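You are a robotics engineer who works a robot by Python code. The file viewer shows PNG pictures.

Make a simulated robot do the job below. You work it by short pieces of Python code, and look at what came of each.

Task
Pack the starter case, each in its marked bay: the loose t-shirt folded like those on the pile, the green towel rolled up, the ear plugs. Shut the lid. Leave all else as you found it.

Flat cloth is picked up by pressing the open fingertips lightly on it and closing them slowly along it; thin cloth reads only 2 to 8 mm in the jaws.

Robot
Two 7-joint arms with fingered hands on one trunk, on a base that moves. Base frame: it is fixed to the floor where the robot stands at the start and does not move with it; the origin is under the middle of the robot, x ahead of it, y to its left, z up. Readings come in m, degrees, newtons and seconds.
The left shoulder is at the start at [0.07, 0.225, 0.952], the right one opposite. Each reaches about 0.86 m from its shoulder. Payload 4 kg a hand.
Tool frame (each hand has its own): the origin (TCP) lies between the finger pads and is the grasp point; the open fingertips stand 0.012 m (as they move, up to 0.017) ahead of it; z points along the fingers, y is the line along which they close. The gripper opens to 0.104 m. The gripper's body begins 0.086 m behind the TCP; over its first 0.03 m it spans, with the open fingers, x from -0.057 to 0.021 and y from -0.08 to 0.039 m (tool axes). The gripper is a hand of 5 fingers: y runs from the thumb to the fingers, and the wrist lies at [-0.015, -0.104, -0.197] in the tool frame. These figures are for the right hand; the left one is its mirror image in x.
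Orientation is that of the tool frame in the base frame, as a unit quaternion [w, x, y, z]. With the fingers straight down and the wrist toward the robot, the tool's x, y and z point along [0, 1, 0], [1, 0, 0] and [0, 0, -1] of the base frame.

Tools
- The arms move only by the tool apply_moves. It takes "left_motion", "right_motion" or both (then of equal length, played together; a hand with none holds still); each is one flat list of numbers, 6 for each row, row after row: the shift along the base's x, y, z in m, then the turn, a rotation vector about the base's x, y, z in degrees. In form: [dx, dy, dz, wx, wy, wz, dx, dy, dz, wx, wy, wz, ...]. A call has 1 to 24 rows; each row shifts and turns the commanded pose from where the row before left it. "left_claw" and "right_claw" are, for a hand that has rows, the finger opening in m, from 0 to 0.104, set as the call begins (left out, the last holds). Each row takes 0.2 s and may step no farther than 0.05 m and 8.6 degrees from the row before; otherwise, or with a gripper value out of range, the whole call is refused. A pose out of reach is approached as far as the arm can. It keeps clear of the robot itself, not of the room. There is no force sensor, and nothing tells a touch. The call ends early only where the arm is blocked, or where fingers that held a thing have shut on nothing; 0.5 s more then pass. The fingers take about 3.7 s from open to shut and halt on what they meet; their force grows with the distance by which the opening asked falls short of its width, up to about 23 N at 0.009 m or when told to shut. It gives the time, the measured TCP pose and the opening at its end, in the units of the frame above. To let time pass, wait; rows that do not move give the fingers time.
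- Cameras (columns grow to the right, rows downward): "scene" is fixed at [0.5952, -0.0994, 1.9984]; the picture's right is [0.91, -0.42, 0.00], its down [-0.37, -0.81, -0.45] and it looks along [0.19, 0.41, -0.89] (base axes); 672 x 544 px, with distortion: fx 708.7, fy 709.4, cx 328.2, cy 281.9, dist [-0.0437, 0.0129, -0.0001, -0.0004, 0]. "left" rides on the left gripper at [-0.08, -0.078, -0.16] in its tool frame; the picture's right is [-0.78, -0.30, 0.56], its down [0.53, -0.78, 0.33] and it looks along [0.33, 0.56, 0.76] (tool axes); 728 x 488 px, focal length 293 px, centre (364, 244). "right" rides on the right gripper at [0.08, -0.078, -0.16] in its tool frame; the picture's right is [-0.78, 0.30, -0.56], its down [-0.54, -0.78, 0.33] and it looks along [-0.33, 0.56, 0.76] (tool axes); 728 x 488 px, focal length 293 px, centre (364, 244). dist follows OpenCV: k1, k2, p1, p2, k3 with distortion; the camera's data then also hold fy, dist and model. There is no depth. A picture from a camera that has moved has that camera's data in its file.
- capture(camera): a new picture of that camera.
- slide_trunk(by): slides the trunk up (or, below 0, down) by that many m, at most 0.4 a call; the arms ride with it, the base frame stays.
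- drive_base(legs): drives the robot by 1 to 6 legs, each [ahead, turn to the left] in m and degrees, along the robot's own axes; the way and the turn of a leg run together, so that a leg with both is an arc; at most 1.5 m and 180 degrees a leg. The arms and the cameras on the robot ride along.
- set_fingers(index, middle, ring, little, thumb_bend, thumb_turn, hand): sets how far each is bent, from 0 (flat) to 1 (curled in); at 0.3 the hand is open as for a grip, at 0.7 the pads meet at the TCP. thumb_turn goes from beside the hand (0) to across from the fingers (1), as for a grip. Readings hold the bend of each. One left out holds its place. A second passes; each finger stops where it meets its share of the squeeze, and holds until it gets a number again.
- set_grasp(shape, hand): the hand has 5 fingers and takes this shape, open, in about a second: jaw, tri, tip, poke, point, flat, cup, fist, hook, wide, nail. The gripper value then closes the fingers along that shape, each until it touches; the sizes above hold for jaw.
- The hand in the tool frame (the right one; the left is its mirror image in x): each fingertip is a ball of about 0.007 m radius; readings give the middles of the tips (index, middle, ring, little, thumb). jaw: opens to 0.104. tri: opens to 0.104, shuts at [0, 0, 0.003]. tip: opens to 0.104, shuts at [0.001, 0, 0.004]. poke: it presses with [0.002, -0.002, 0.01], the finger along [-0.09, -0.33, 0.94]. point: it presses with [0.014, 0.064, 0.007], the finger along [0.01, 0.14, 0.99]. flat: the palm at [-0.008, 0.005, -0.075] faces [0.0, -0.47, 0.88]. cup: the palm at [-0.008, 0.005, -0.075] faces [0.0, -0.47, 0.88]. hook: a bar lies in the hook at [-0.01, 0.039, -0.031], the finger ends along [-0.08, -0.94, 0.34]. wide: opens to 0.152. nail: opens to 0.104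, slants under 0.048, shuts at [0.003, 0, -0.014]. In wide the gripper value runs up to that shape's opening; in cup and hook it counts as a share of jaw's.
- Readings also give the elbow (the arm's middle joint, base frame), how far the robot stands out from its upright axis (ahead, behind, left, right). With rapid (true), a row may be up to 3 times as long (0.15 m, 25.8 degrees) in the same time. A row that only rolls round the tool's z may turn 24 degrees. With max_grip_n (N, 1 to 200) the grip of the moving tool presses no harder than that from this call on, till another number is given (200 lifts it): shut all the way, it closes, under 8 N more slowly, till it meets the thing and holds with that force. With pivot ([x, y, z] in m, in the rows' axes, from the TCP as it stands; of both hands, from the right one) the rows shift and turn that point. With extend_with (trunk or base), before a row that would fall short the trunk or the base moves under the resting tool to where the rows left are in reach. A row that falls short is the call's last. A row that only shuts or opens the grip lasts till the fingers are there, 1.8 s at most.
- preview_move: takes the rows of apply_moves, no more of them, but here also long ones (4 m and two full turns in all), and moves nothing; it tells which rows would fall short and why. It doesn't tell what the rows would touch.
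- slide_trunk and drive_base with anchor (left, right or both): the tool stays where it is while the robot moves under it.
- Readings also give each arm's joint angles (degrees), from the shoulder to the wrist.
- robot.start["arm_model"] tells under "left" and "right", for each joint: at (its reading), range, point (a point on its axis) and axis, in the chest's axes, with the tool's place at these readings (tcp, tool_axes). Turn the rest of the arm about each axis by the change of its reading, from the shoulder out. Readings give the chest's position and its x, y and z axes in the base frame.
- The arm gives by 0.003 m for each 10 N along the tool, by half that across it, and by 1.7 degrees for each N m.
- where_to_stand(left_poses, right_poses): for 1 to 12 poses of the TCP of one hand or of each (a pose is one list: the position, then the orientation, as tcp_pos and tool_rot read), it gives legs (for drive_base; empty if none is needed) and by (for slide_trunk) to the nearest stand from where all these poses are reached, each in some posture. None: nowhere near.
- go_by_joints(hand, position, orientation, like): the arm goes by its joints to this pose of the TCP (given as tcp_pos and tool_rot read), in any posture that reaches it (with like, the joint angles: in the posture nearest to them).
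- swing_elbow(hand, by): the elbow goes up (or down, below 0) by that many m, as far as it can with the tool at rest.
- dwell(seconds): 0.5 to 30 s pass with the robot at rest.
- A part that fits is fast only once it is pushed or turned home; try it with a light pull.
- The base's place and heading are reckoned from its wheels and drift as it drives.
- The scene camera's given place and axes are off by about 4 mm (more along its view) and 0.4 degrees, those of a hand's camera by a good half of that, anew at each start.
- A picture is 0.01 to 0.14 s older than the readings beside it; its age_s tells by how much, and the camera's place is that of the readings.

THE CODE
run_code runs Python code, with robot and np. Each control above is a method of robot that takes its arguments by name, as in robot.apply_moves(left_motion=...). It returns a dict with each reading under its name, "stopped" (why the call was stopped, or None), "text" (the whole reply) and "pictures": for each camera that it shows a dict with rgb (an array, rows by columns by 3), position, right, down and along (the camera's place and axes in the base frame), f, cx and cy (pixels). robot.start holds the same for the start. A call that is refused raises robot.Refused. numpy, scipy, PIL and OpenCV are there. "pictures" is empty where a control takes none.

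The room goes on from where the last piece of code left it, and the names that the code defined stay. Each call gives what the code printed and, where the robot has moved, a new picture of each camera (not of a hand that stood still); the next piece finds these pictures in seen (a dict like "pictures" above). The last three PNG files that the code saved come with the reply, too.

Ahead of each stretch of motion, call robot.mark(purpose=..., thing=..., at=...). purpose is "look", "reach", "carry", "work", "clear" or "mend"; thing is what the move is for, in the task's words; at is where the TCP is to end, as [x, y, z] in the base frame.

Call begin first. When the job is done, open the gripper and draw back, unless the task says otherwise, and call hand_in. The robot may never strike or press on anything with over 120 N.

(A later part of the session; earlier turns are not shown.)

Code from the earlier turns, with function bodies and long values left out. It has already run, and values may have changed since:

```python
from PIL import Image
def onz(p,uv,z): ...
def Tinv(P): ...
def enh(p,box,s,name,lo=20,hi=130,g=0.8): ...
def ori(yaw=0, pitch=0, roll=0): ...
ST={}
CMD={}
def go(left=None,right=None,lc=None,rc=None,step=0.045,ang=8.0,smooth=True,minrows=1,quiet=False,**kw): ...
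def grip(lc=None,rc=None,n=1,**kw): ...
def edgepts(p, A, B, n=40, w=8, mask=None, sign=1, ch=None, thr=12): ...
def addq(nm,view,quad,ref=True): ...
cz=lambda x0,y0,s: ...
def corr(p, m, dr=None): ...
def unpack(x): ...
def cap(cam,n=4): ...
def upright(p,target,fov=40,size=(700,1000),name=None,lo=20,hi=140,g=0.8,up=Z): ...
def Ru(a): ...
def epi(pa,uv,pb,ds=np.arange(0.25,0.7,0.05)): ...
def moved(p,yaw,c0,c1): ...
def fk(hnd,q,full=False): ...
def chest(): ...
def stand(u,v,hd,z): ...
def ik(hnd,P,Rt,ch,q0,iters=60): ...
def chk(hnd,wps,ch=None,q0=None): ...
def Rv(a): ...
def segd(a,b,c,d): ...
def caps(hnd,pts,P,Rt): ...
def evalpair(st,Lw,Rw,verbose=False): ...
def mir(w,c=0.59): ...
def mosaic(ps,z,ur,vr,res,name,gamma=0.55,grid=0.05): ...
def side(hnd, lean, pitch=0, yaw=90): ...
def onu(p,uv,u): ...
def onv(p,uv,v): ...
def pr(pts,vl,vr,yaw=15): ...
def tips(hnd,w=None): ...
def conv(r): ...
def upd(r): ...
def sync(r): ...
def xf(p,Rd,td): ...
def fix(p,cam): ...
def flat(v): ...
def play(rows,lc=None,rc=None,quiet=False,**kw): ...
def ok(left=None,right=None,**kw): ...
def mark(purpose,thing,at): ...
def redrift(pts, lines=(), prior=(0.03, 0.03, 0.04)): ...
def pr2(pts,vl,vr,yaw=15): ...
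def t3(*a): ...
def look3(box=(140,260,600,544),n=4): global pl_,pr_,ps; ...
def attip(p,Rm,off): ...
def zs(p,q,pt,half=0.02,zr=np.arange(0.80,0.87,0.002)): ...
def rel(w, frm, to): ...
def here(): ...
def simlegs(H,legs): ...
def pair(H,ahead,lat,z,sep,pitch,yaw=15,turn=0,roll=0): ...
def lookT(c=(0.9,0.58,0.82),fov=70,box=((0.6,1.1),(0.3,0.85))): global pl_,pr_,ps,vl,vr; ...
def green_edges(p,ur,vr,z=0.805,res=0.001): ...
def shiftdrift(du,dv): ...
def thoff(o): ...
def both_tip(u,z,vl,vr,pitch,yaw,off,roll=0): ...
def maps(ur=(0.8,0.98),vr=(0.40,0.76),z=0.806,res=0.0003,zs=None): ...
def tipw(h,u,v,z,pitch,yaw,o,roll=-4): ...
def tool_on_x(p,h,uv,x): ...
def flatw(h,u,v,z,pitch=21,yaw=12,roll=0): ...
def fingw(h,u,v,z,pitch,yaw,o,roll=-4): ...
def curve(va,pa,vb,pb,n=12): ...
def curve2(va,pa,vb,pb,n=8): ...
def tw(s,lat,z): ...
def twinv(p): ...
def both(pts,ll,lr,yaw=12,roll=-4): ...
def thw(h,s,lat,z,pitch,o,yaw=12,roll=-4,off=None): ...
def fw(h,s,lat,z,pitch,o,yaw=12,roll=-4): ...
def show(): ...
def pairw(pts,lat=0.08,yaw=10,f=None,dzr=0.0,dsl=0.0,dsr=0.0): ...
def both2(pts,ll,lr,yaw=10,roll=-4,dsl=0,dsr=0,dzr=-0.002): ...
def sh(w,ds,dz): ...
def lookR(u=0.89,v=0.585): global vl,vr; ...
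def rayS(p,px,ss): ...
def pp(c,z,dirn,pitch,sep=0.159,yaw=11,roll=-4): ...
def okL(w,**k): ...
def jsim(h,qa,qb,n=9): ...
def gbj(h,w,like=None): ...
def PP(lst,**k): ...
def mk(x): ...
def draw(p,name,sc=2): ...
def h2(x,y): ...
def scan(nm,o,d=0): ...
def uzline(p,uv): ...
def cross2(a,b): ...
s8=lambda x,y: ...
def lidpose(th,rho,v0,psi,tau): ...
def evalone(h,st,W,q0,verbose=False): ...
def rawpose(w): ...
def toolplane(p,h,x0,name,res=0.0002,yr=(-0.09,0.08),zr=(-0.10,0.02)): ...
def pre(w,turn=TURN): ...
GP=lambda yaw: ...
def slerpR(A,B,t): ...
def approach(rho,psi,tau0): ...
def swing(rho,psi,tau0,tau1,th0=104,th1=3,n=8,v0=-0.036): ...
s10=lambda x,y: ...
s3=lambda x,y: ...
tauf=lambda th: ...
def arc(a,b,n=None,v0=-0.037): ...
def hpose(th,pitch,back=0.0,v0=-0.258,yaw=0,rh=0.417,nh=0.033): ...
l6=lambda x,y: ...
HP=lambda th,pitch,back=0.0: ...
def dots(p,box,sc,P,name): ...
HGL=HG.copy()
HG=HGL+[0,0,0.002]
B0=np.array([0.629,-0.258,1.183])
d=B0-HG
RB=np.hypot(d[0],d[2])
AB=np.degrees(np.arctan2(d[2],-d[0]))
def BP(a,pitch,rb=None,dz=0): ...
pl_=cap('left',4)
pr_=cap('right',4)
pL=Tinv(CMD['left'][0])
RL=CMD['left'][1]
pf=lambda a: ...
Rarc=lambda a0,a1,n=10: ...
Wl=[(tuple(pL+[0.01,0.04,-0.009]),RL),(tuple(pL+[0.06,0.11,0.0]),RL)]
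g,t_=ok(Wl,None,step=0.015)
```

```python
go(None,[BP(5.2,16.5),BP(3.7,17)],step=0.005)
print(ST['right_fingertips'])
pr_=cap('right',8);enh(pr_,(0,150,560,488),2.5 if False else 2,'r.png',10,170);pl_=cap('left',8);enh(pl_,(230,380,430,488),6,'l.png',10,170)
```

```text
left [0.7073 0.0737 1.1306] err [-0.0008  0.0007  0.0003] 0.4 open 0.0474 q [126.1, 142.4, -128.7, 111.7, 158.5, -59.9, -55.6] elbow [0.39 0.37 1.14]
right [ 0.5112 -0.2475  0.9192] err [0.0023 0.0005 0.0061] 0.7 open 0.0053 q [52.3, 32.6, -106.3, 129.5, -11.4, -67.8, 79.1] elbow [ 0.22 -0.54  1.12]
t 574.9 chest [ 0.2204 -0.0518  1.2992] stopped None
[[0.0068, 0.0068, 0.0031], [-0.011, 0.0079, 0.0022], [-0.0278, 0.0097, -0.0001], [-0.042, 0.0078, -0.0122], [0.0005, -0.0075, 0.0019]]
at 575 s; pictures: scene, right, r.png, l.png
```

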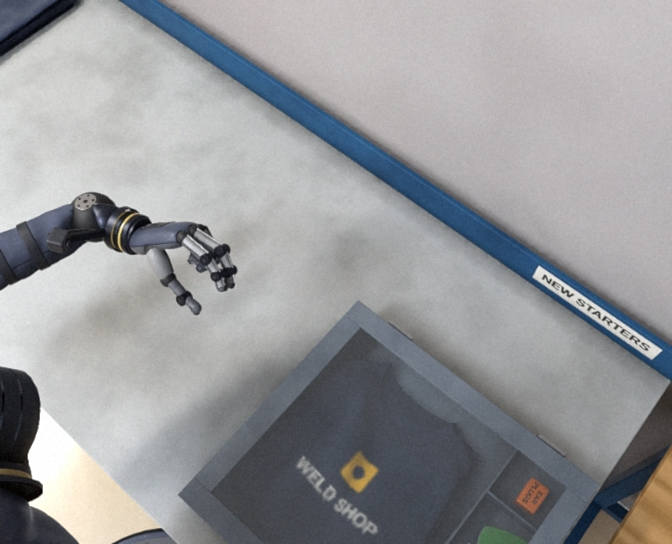

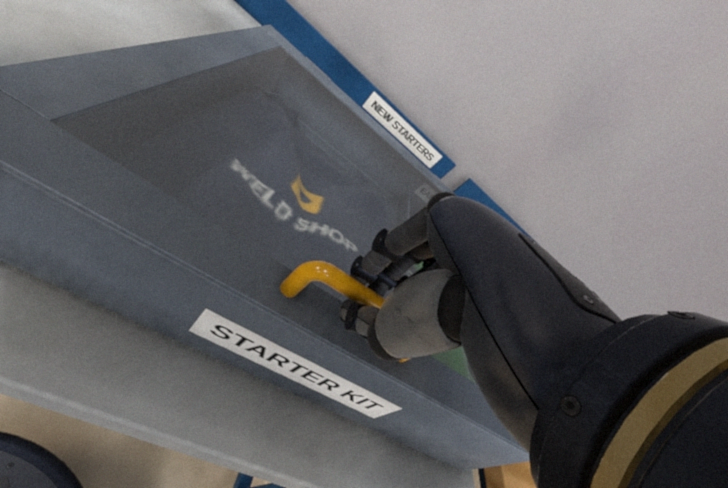

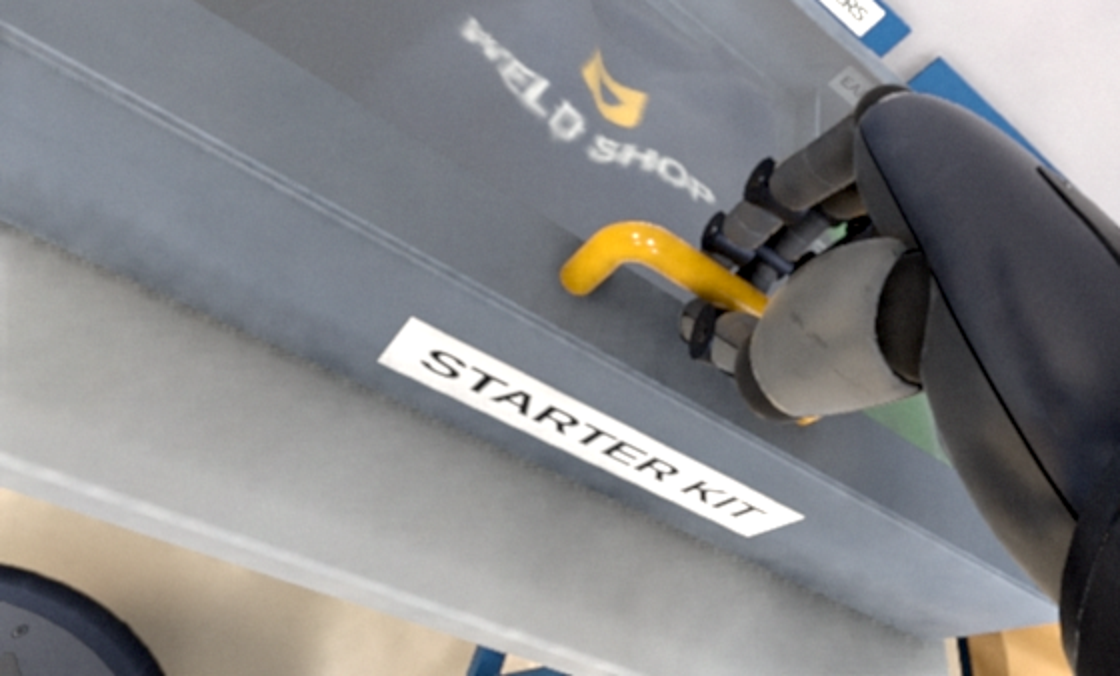

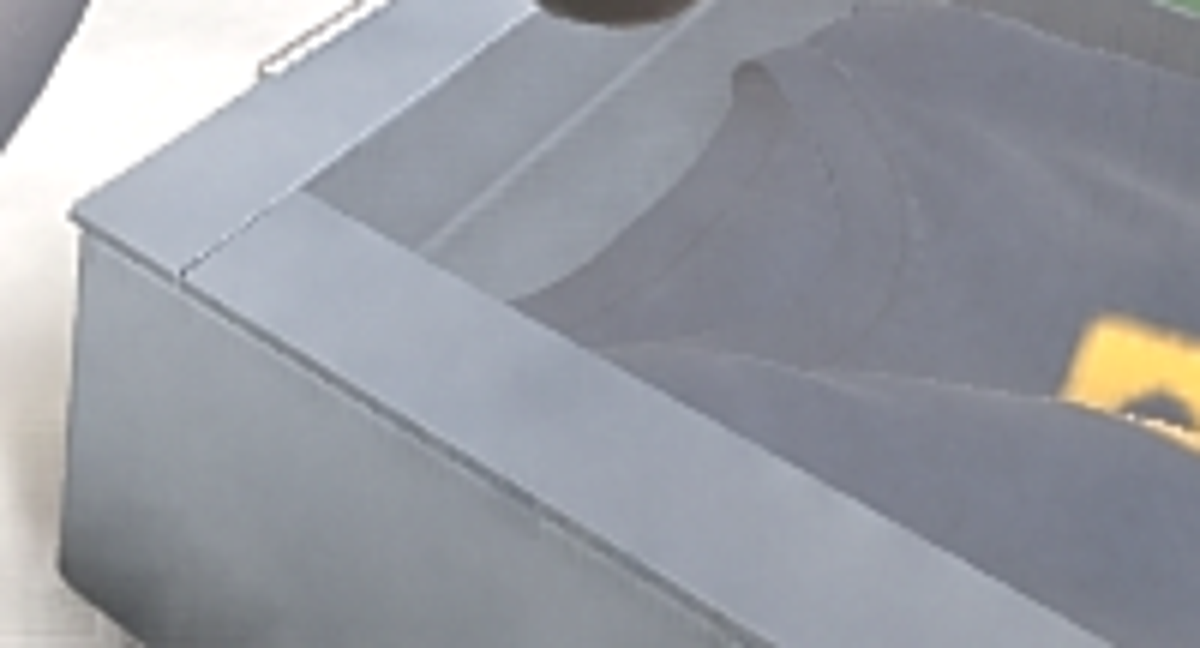

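```python
pE=((0.45,-0.40,1.05),ori(-6,15))
mark('clear','lid',pE[0])
p0=BP(4.55,17)
Wr=[(tuple(np.array(p0[0])+[-0.012,0,0.05]),p0[1]),pE]
g,t_=ok(None,[p0]+Wr,step=0.025);assert g,t_
go(None,[p0],rc=0.036,minrows=5,quiet=True)
go(None,Wr,rc=0.08,step=0.025)
look3((160,280,620,544))
```

```text
Traceback (most recent call last):
  File "code248", line 5, in <module>
    g,t_=ok(None,[p0]+Wr,step=0.025);assert g,t_
                                            ^
AssertionError: right hand would fall short: row 4, 5, 6, 7, 8, 9 (row 4: joint 4 at its end (1 is at the shoulder); short by 0.007 m and 0.0 degrees; the last pose is in reach with the trunk moved by 0.05 m; with ex
at 575 s; pictures: scene
```

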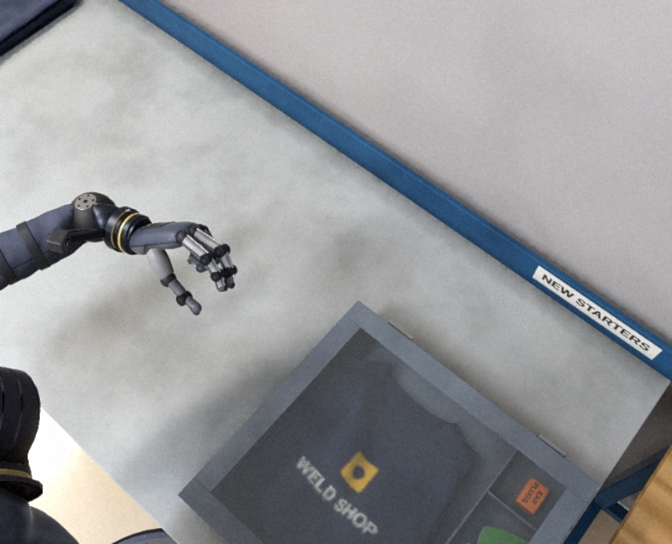

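```python
pE=((0.45,-0.52,1.06),ori(-8,12))
Wr=[(tuple(np.array(p0[0])+[-0.004,0,0.045]),ori(0,12)),((0.50,-0.38,1.02),ori(-4,8)),pE]
g,t_=ok(None,[p0]+Wr,step=0.025);assert g,t_
mark('clear','lid',pE[0])
go(None,[p0],rc=0.036,minrows=5,quiet=True)
go(None,Wr,rc=0.08,step=0.028)
look3((160,280,620,544))
```

```text
left [0.7073 0.0734 1.1308] err [-0.0007  0.0004  0.0005] 0.4 open 0.0474 q [126.2, 142.4, -128.8, 111.6, 158.5, -60.0, -55.7] elbow [0.39 0.37 1.14]
right [ 0.4502 -0.5194  1.0603] err [0.0002 0.0006 0.0003] 0.2 open 0.0784 q [80.7, 78.9, -94.8, 131.0, 50.4, -38.0, 39.6] elbow [ 0.01 -0.58  1.29]
t 579.9 chest [ 0.2205 -0.0521  1.3001] stopped None
at 580 s; pictures: scene, right, s.png, l.png, r.png
```

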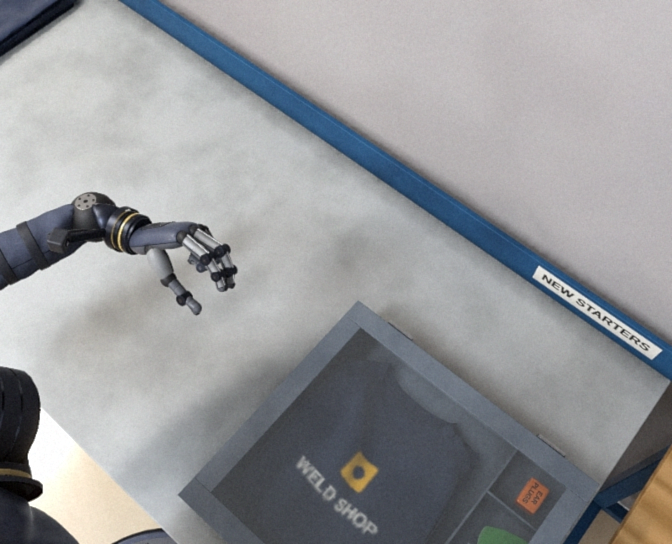

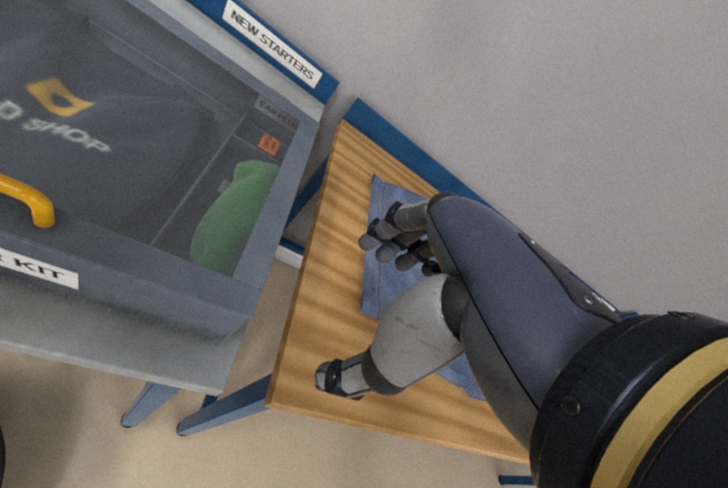

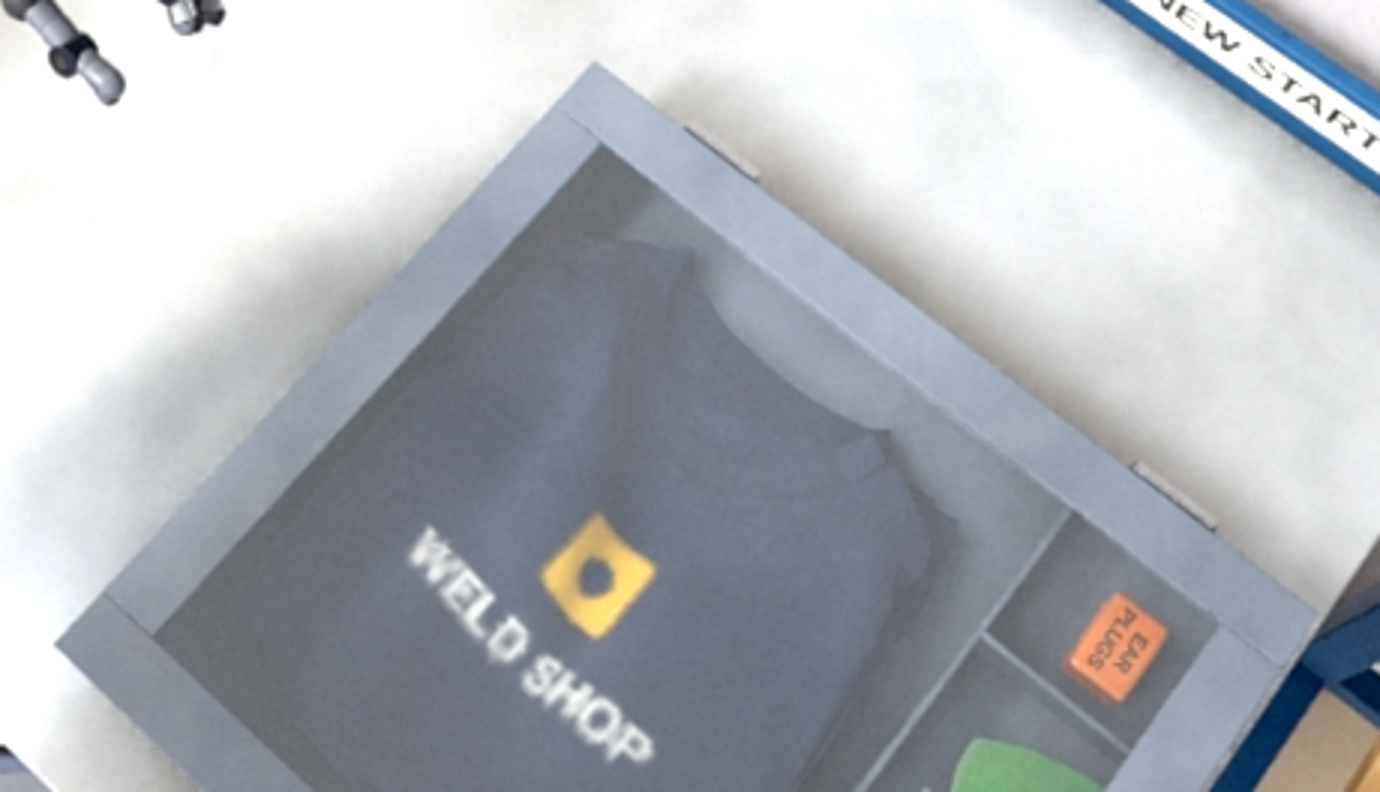

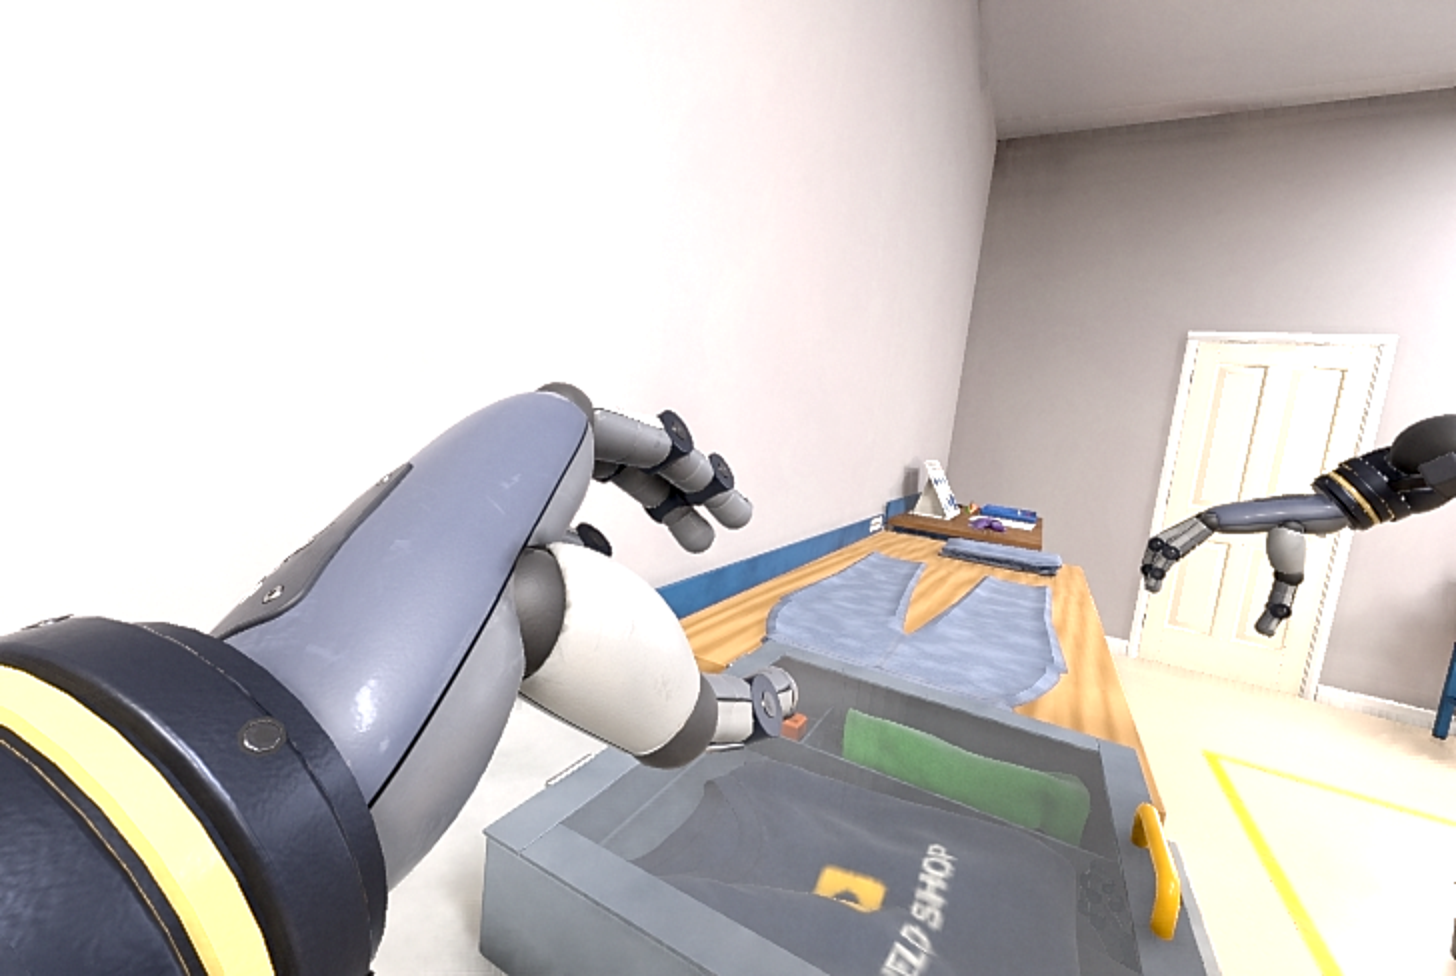

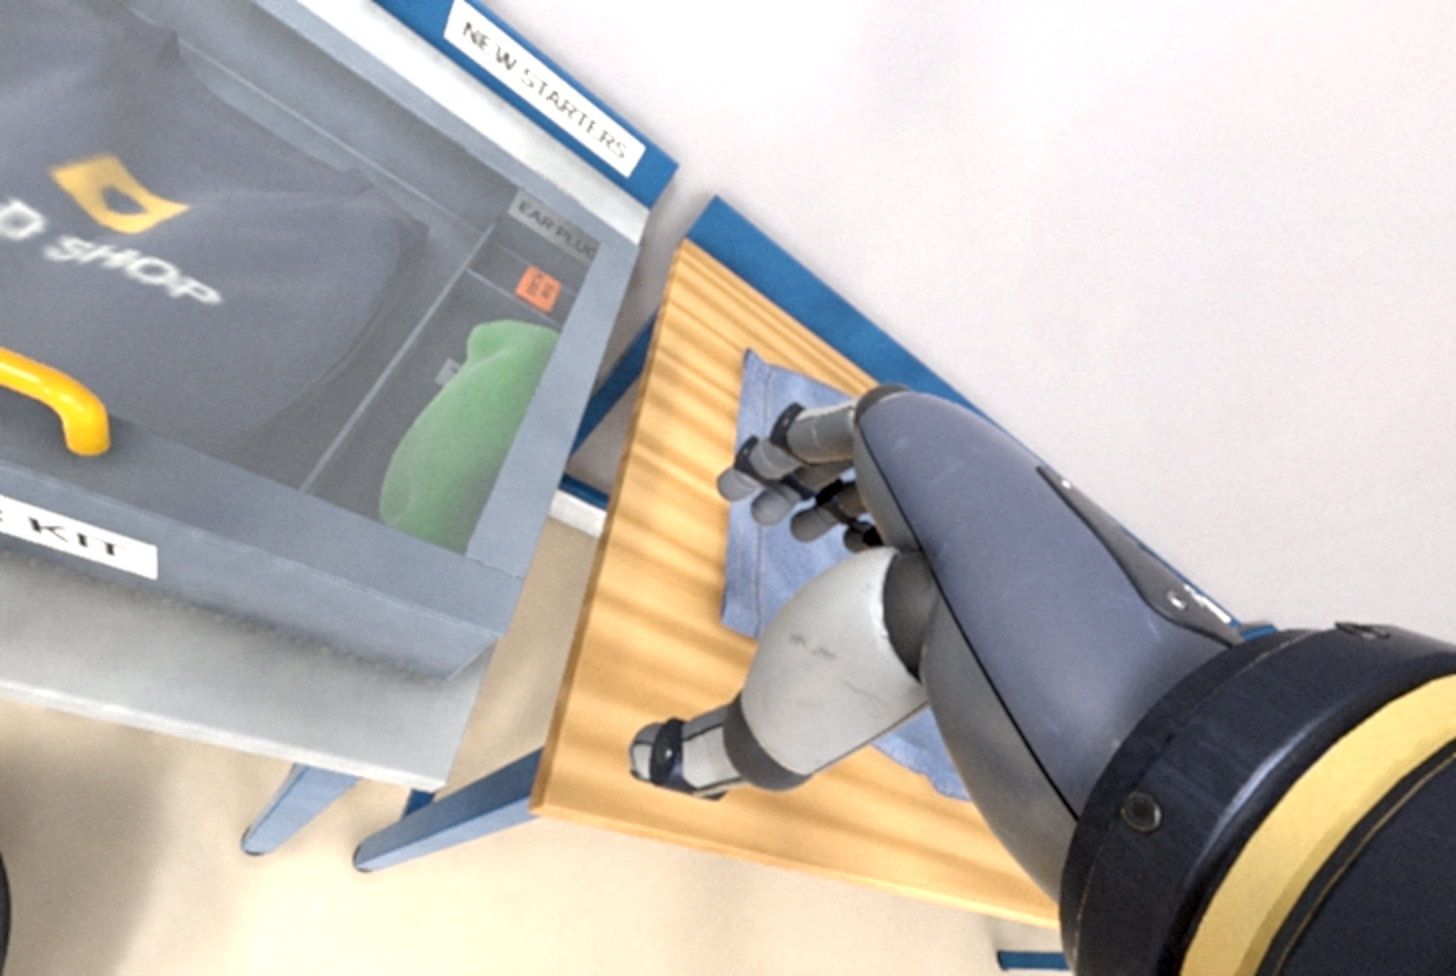

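```python
s0=robot.start['pictures']['scene']['rgb'];ps=cap('scene',8)
Image.fromarray(np.hstack([s0,ps['rgb']])).save('cmp.png')
for nm,xy in(('front left',(56,645)),('back left',(596,62)),('back right',(1320,612))):
    print(nm,Tinv(onz(ps,np.array((160+(xy[0]+.5)/3-.5,280+(xy[1]+.5)/3-.5)),0.886)).round(4))
```

```text
front left [ 0.4898 -0.021   0.886 ]
back left [ 0.9215 -0.0193  0.886 ]
back right [ 0.9246 -0.5012  0.886 ]
at 580 s; pictures: cmp.png
```

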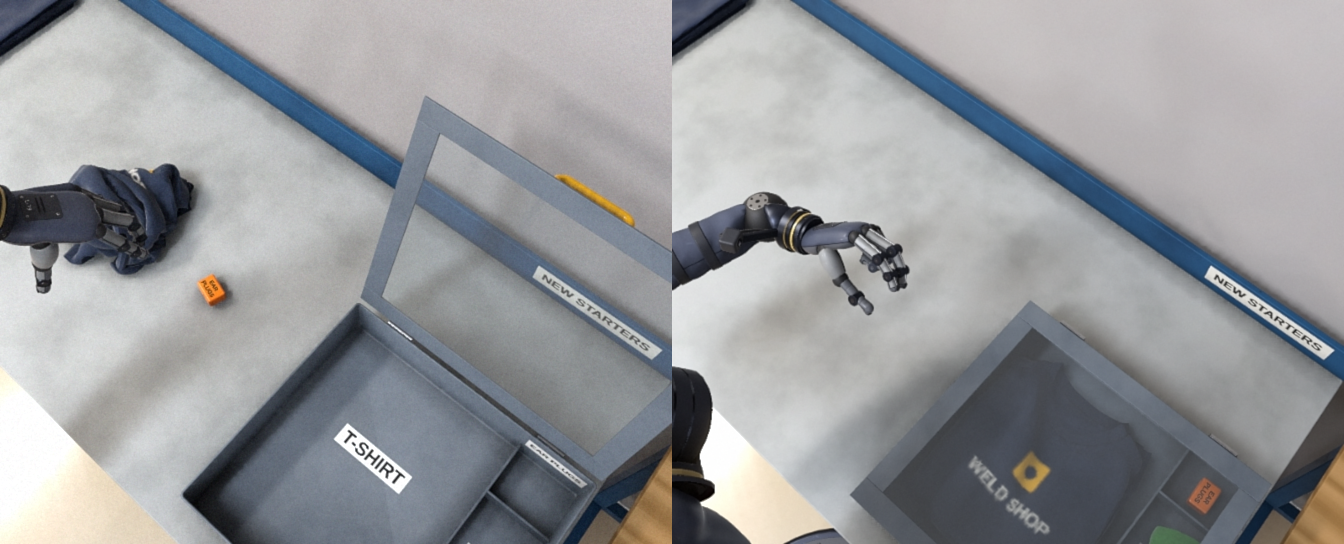

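Request:
hand_in()

```text
Handed in.
```

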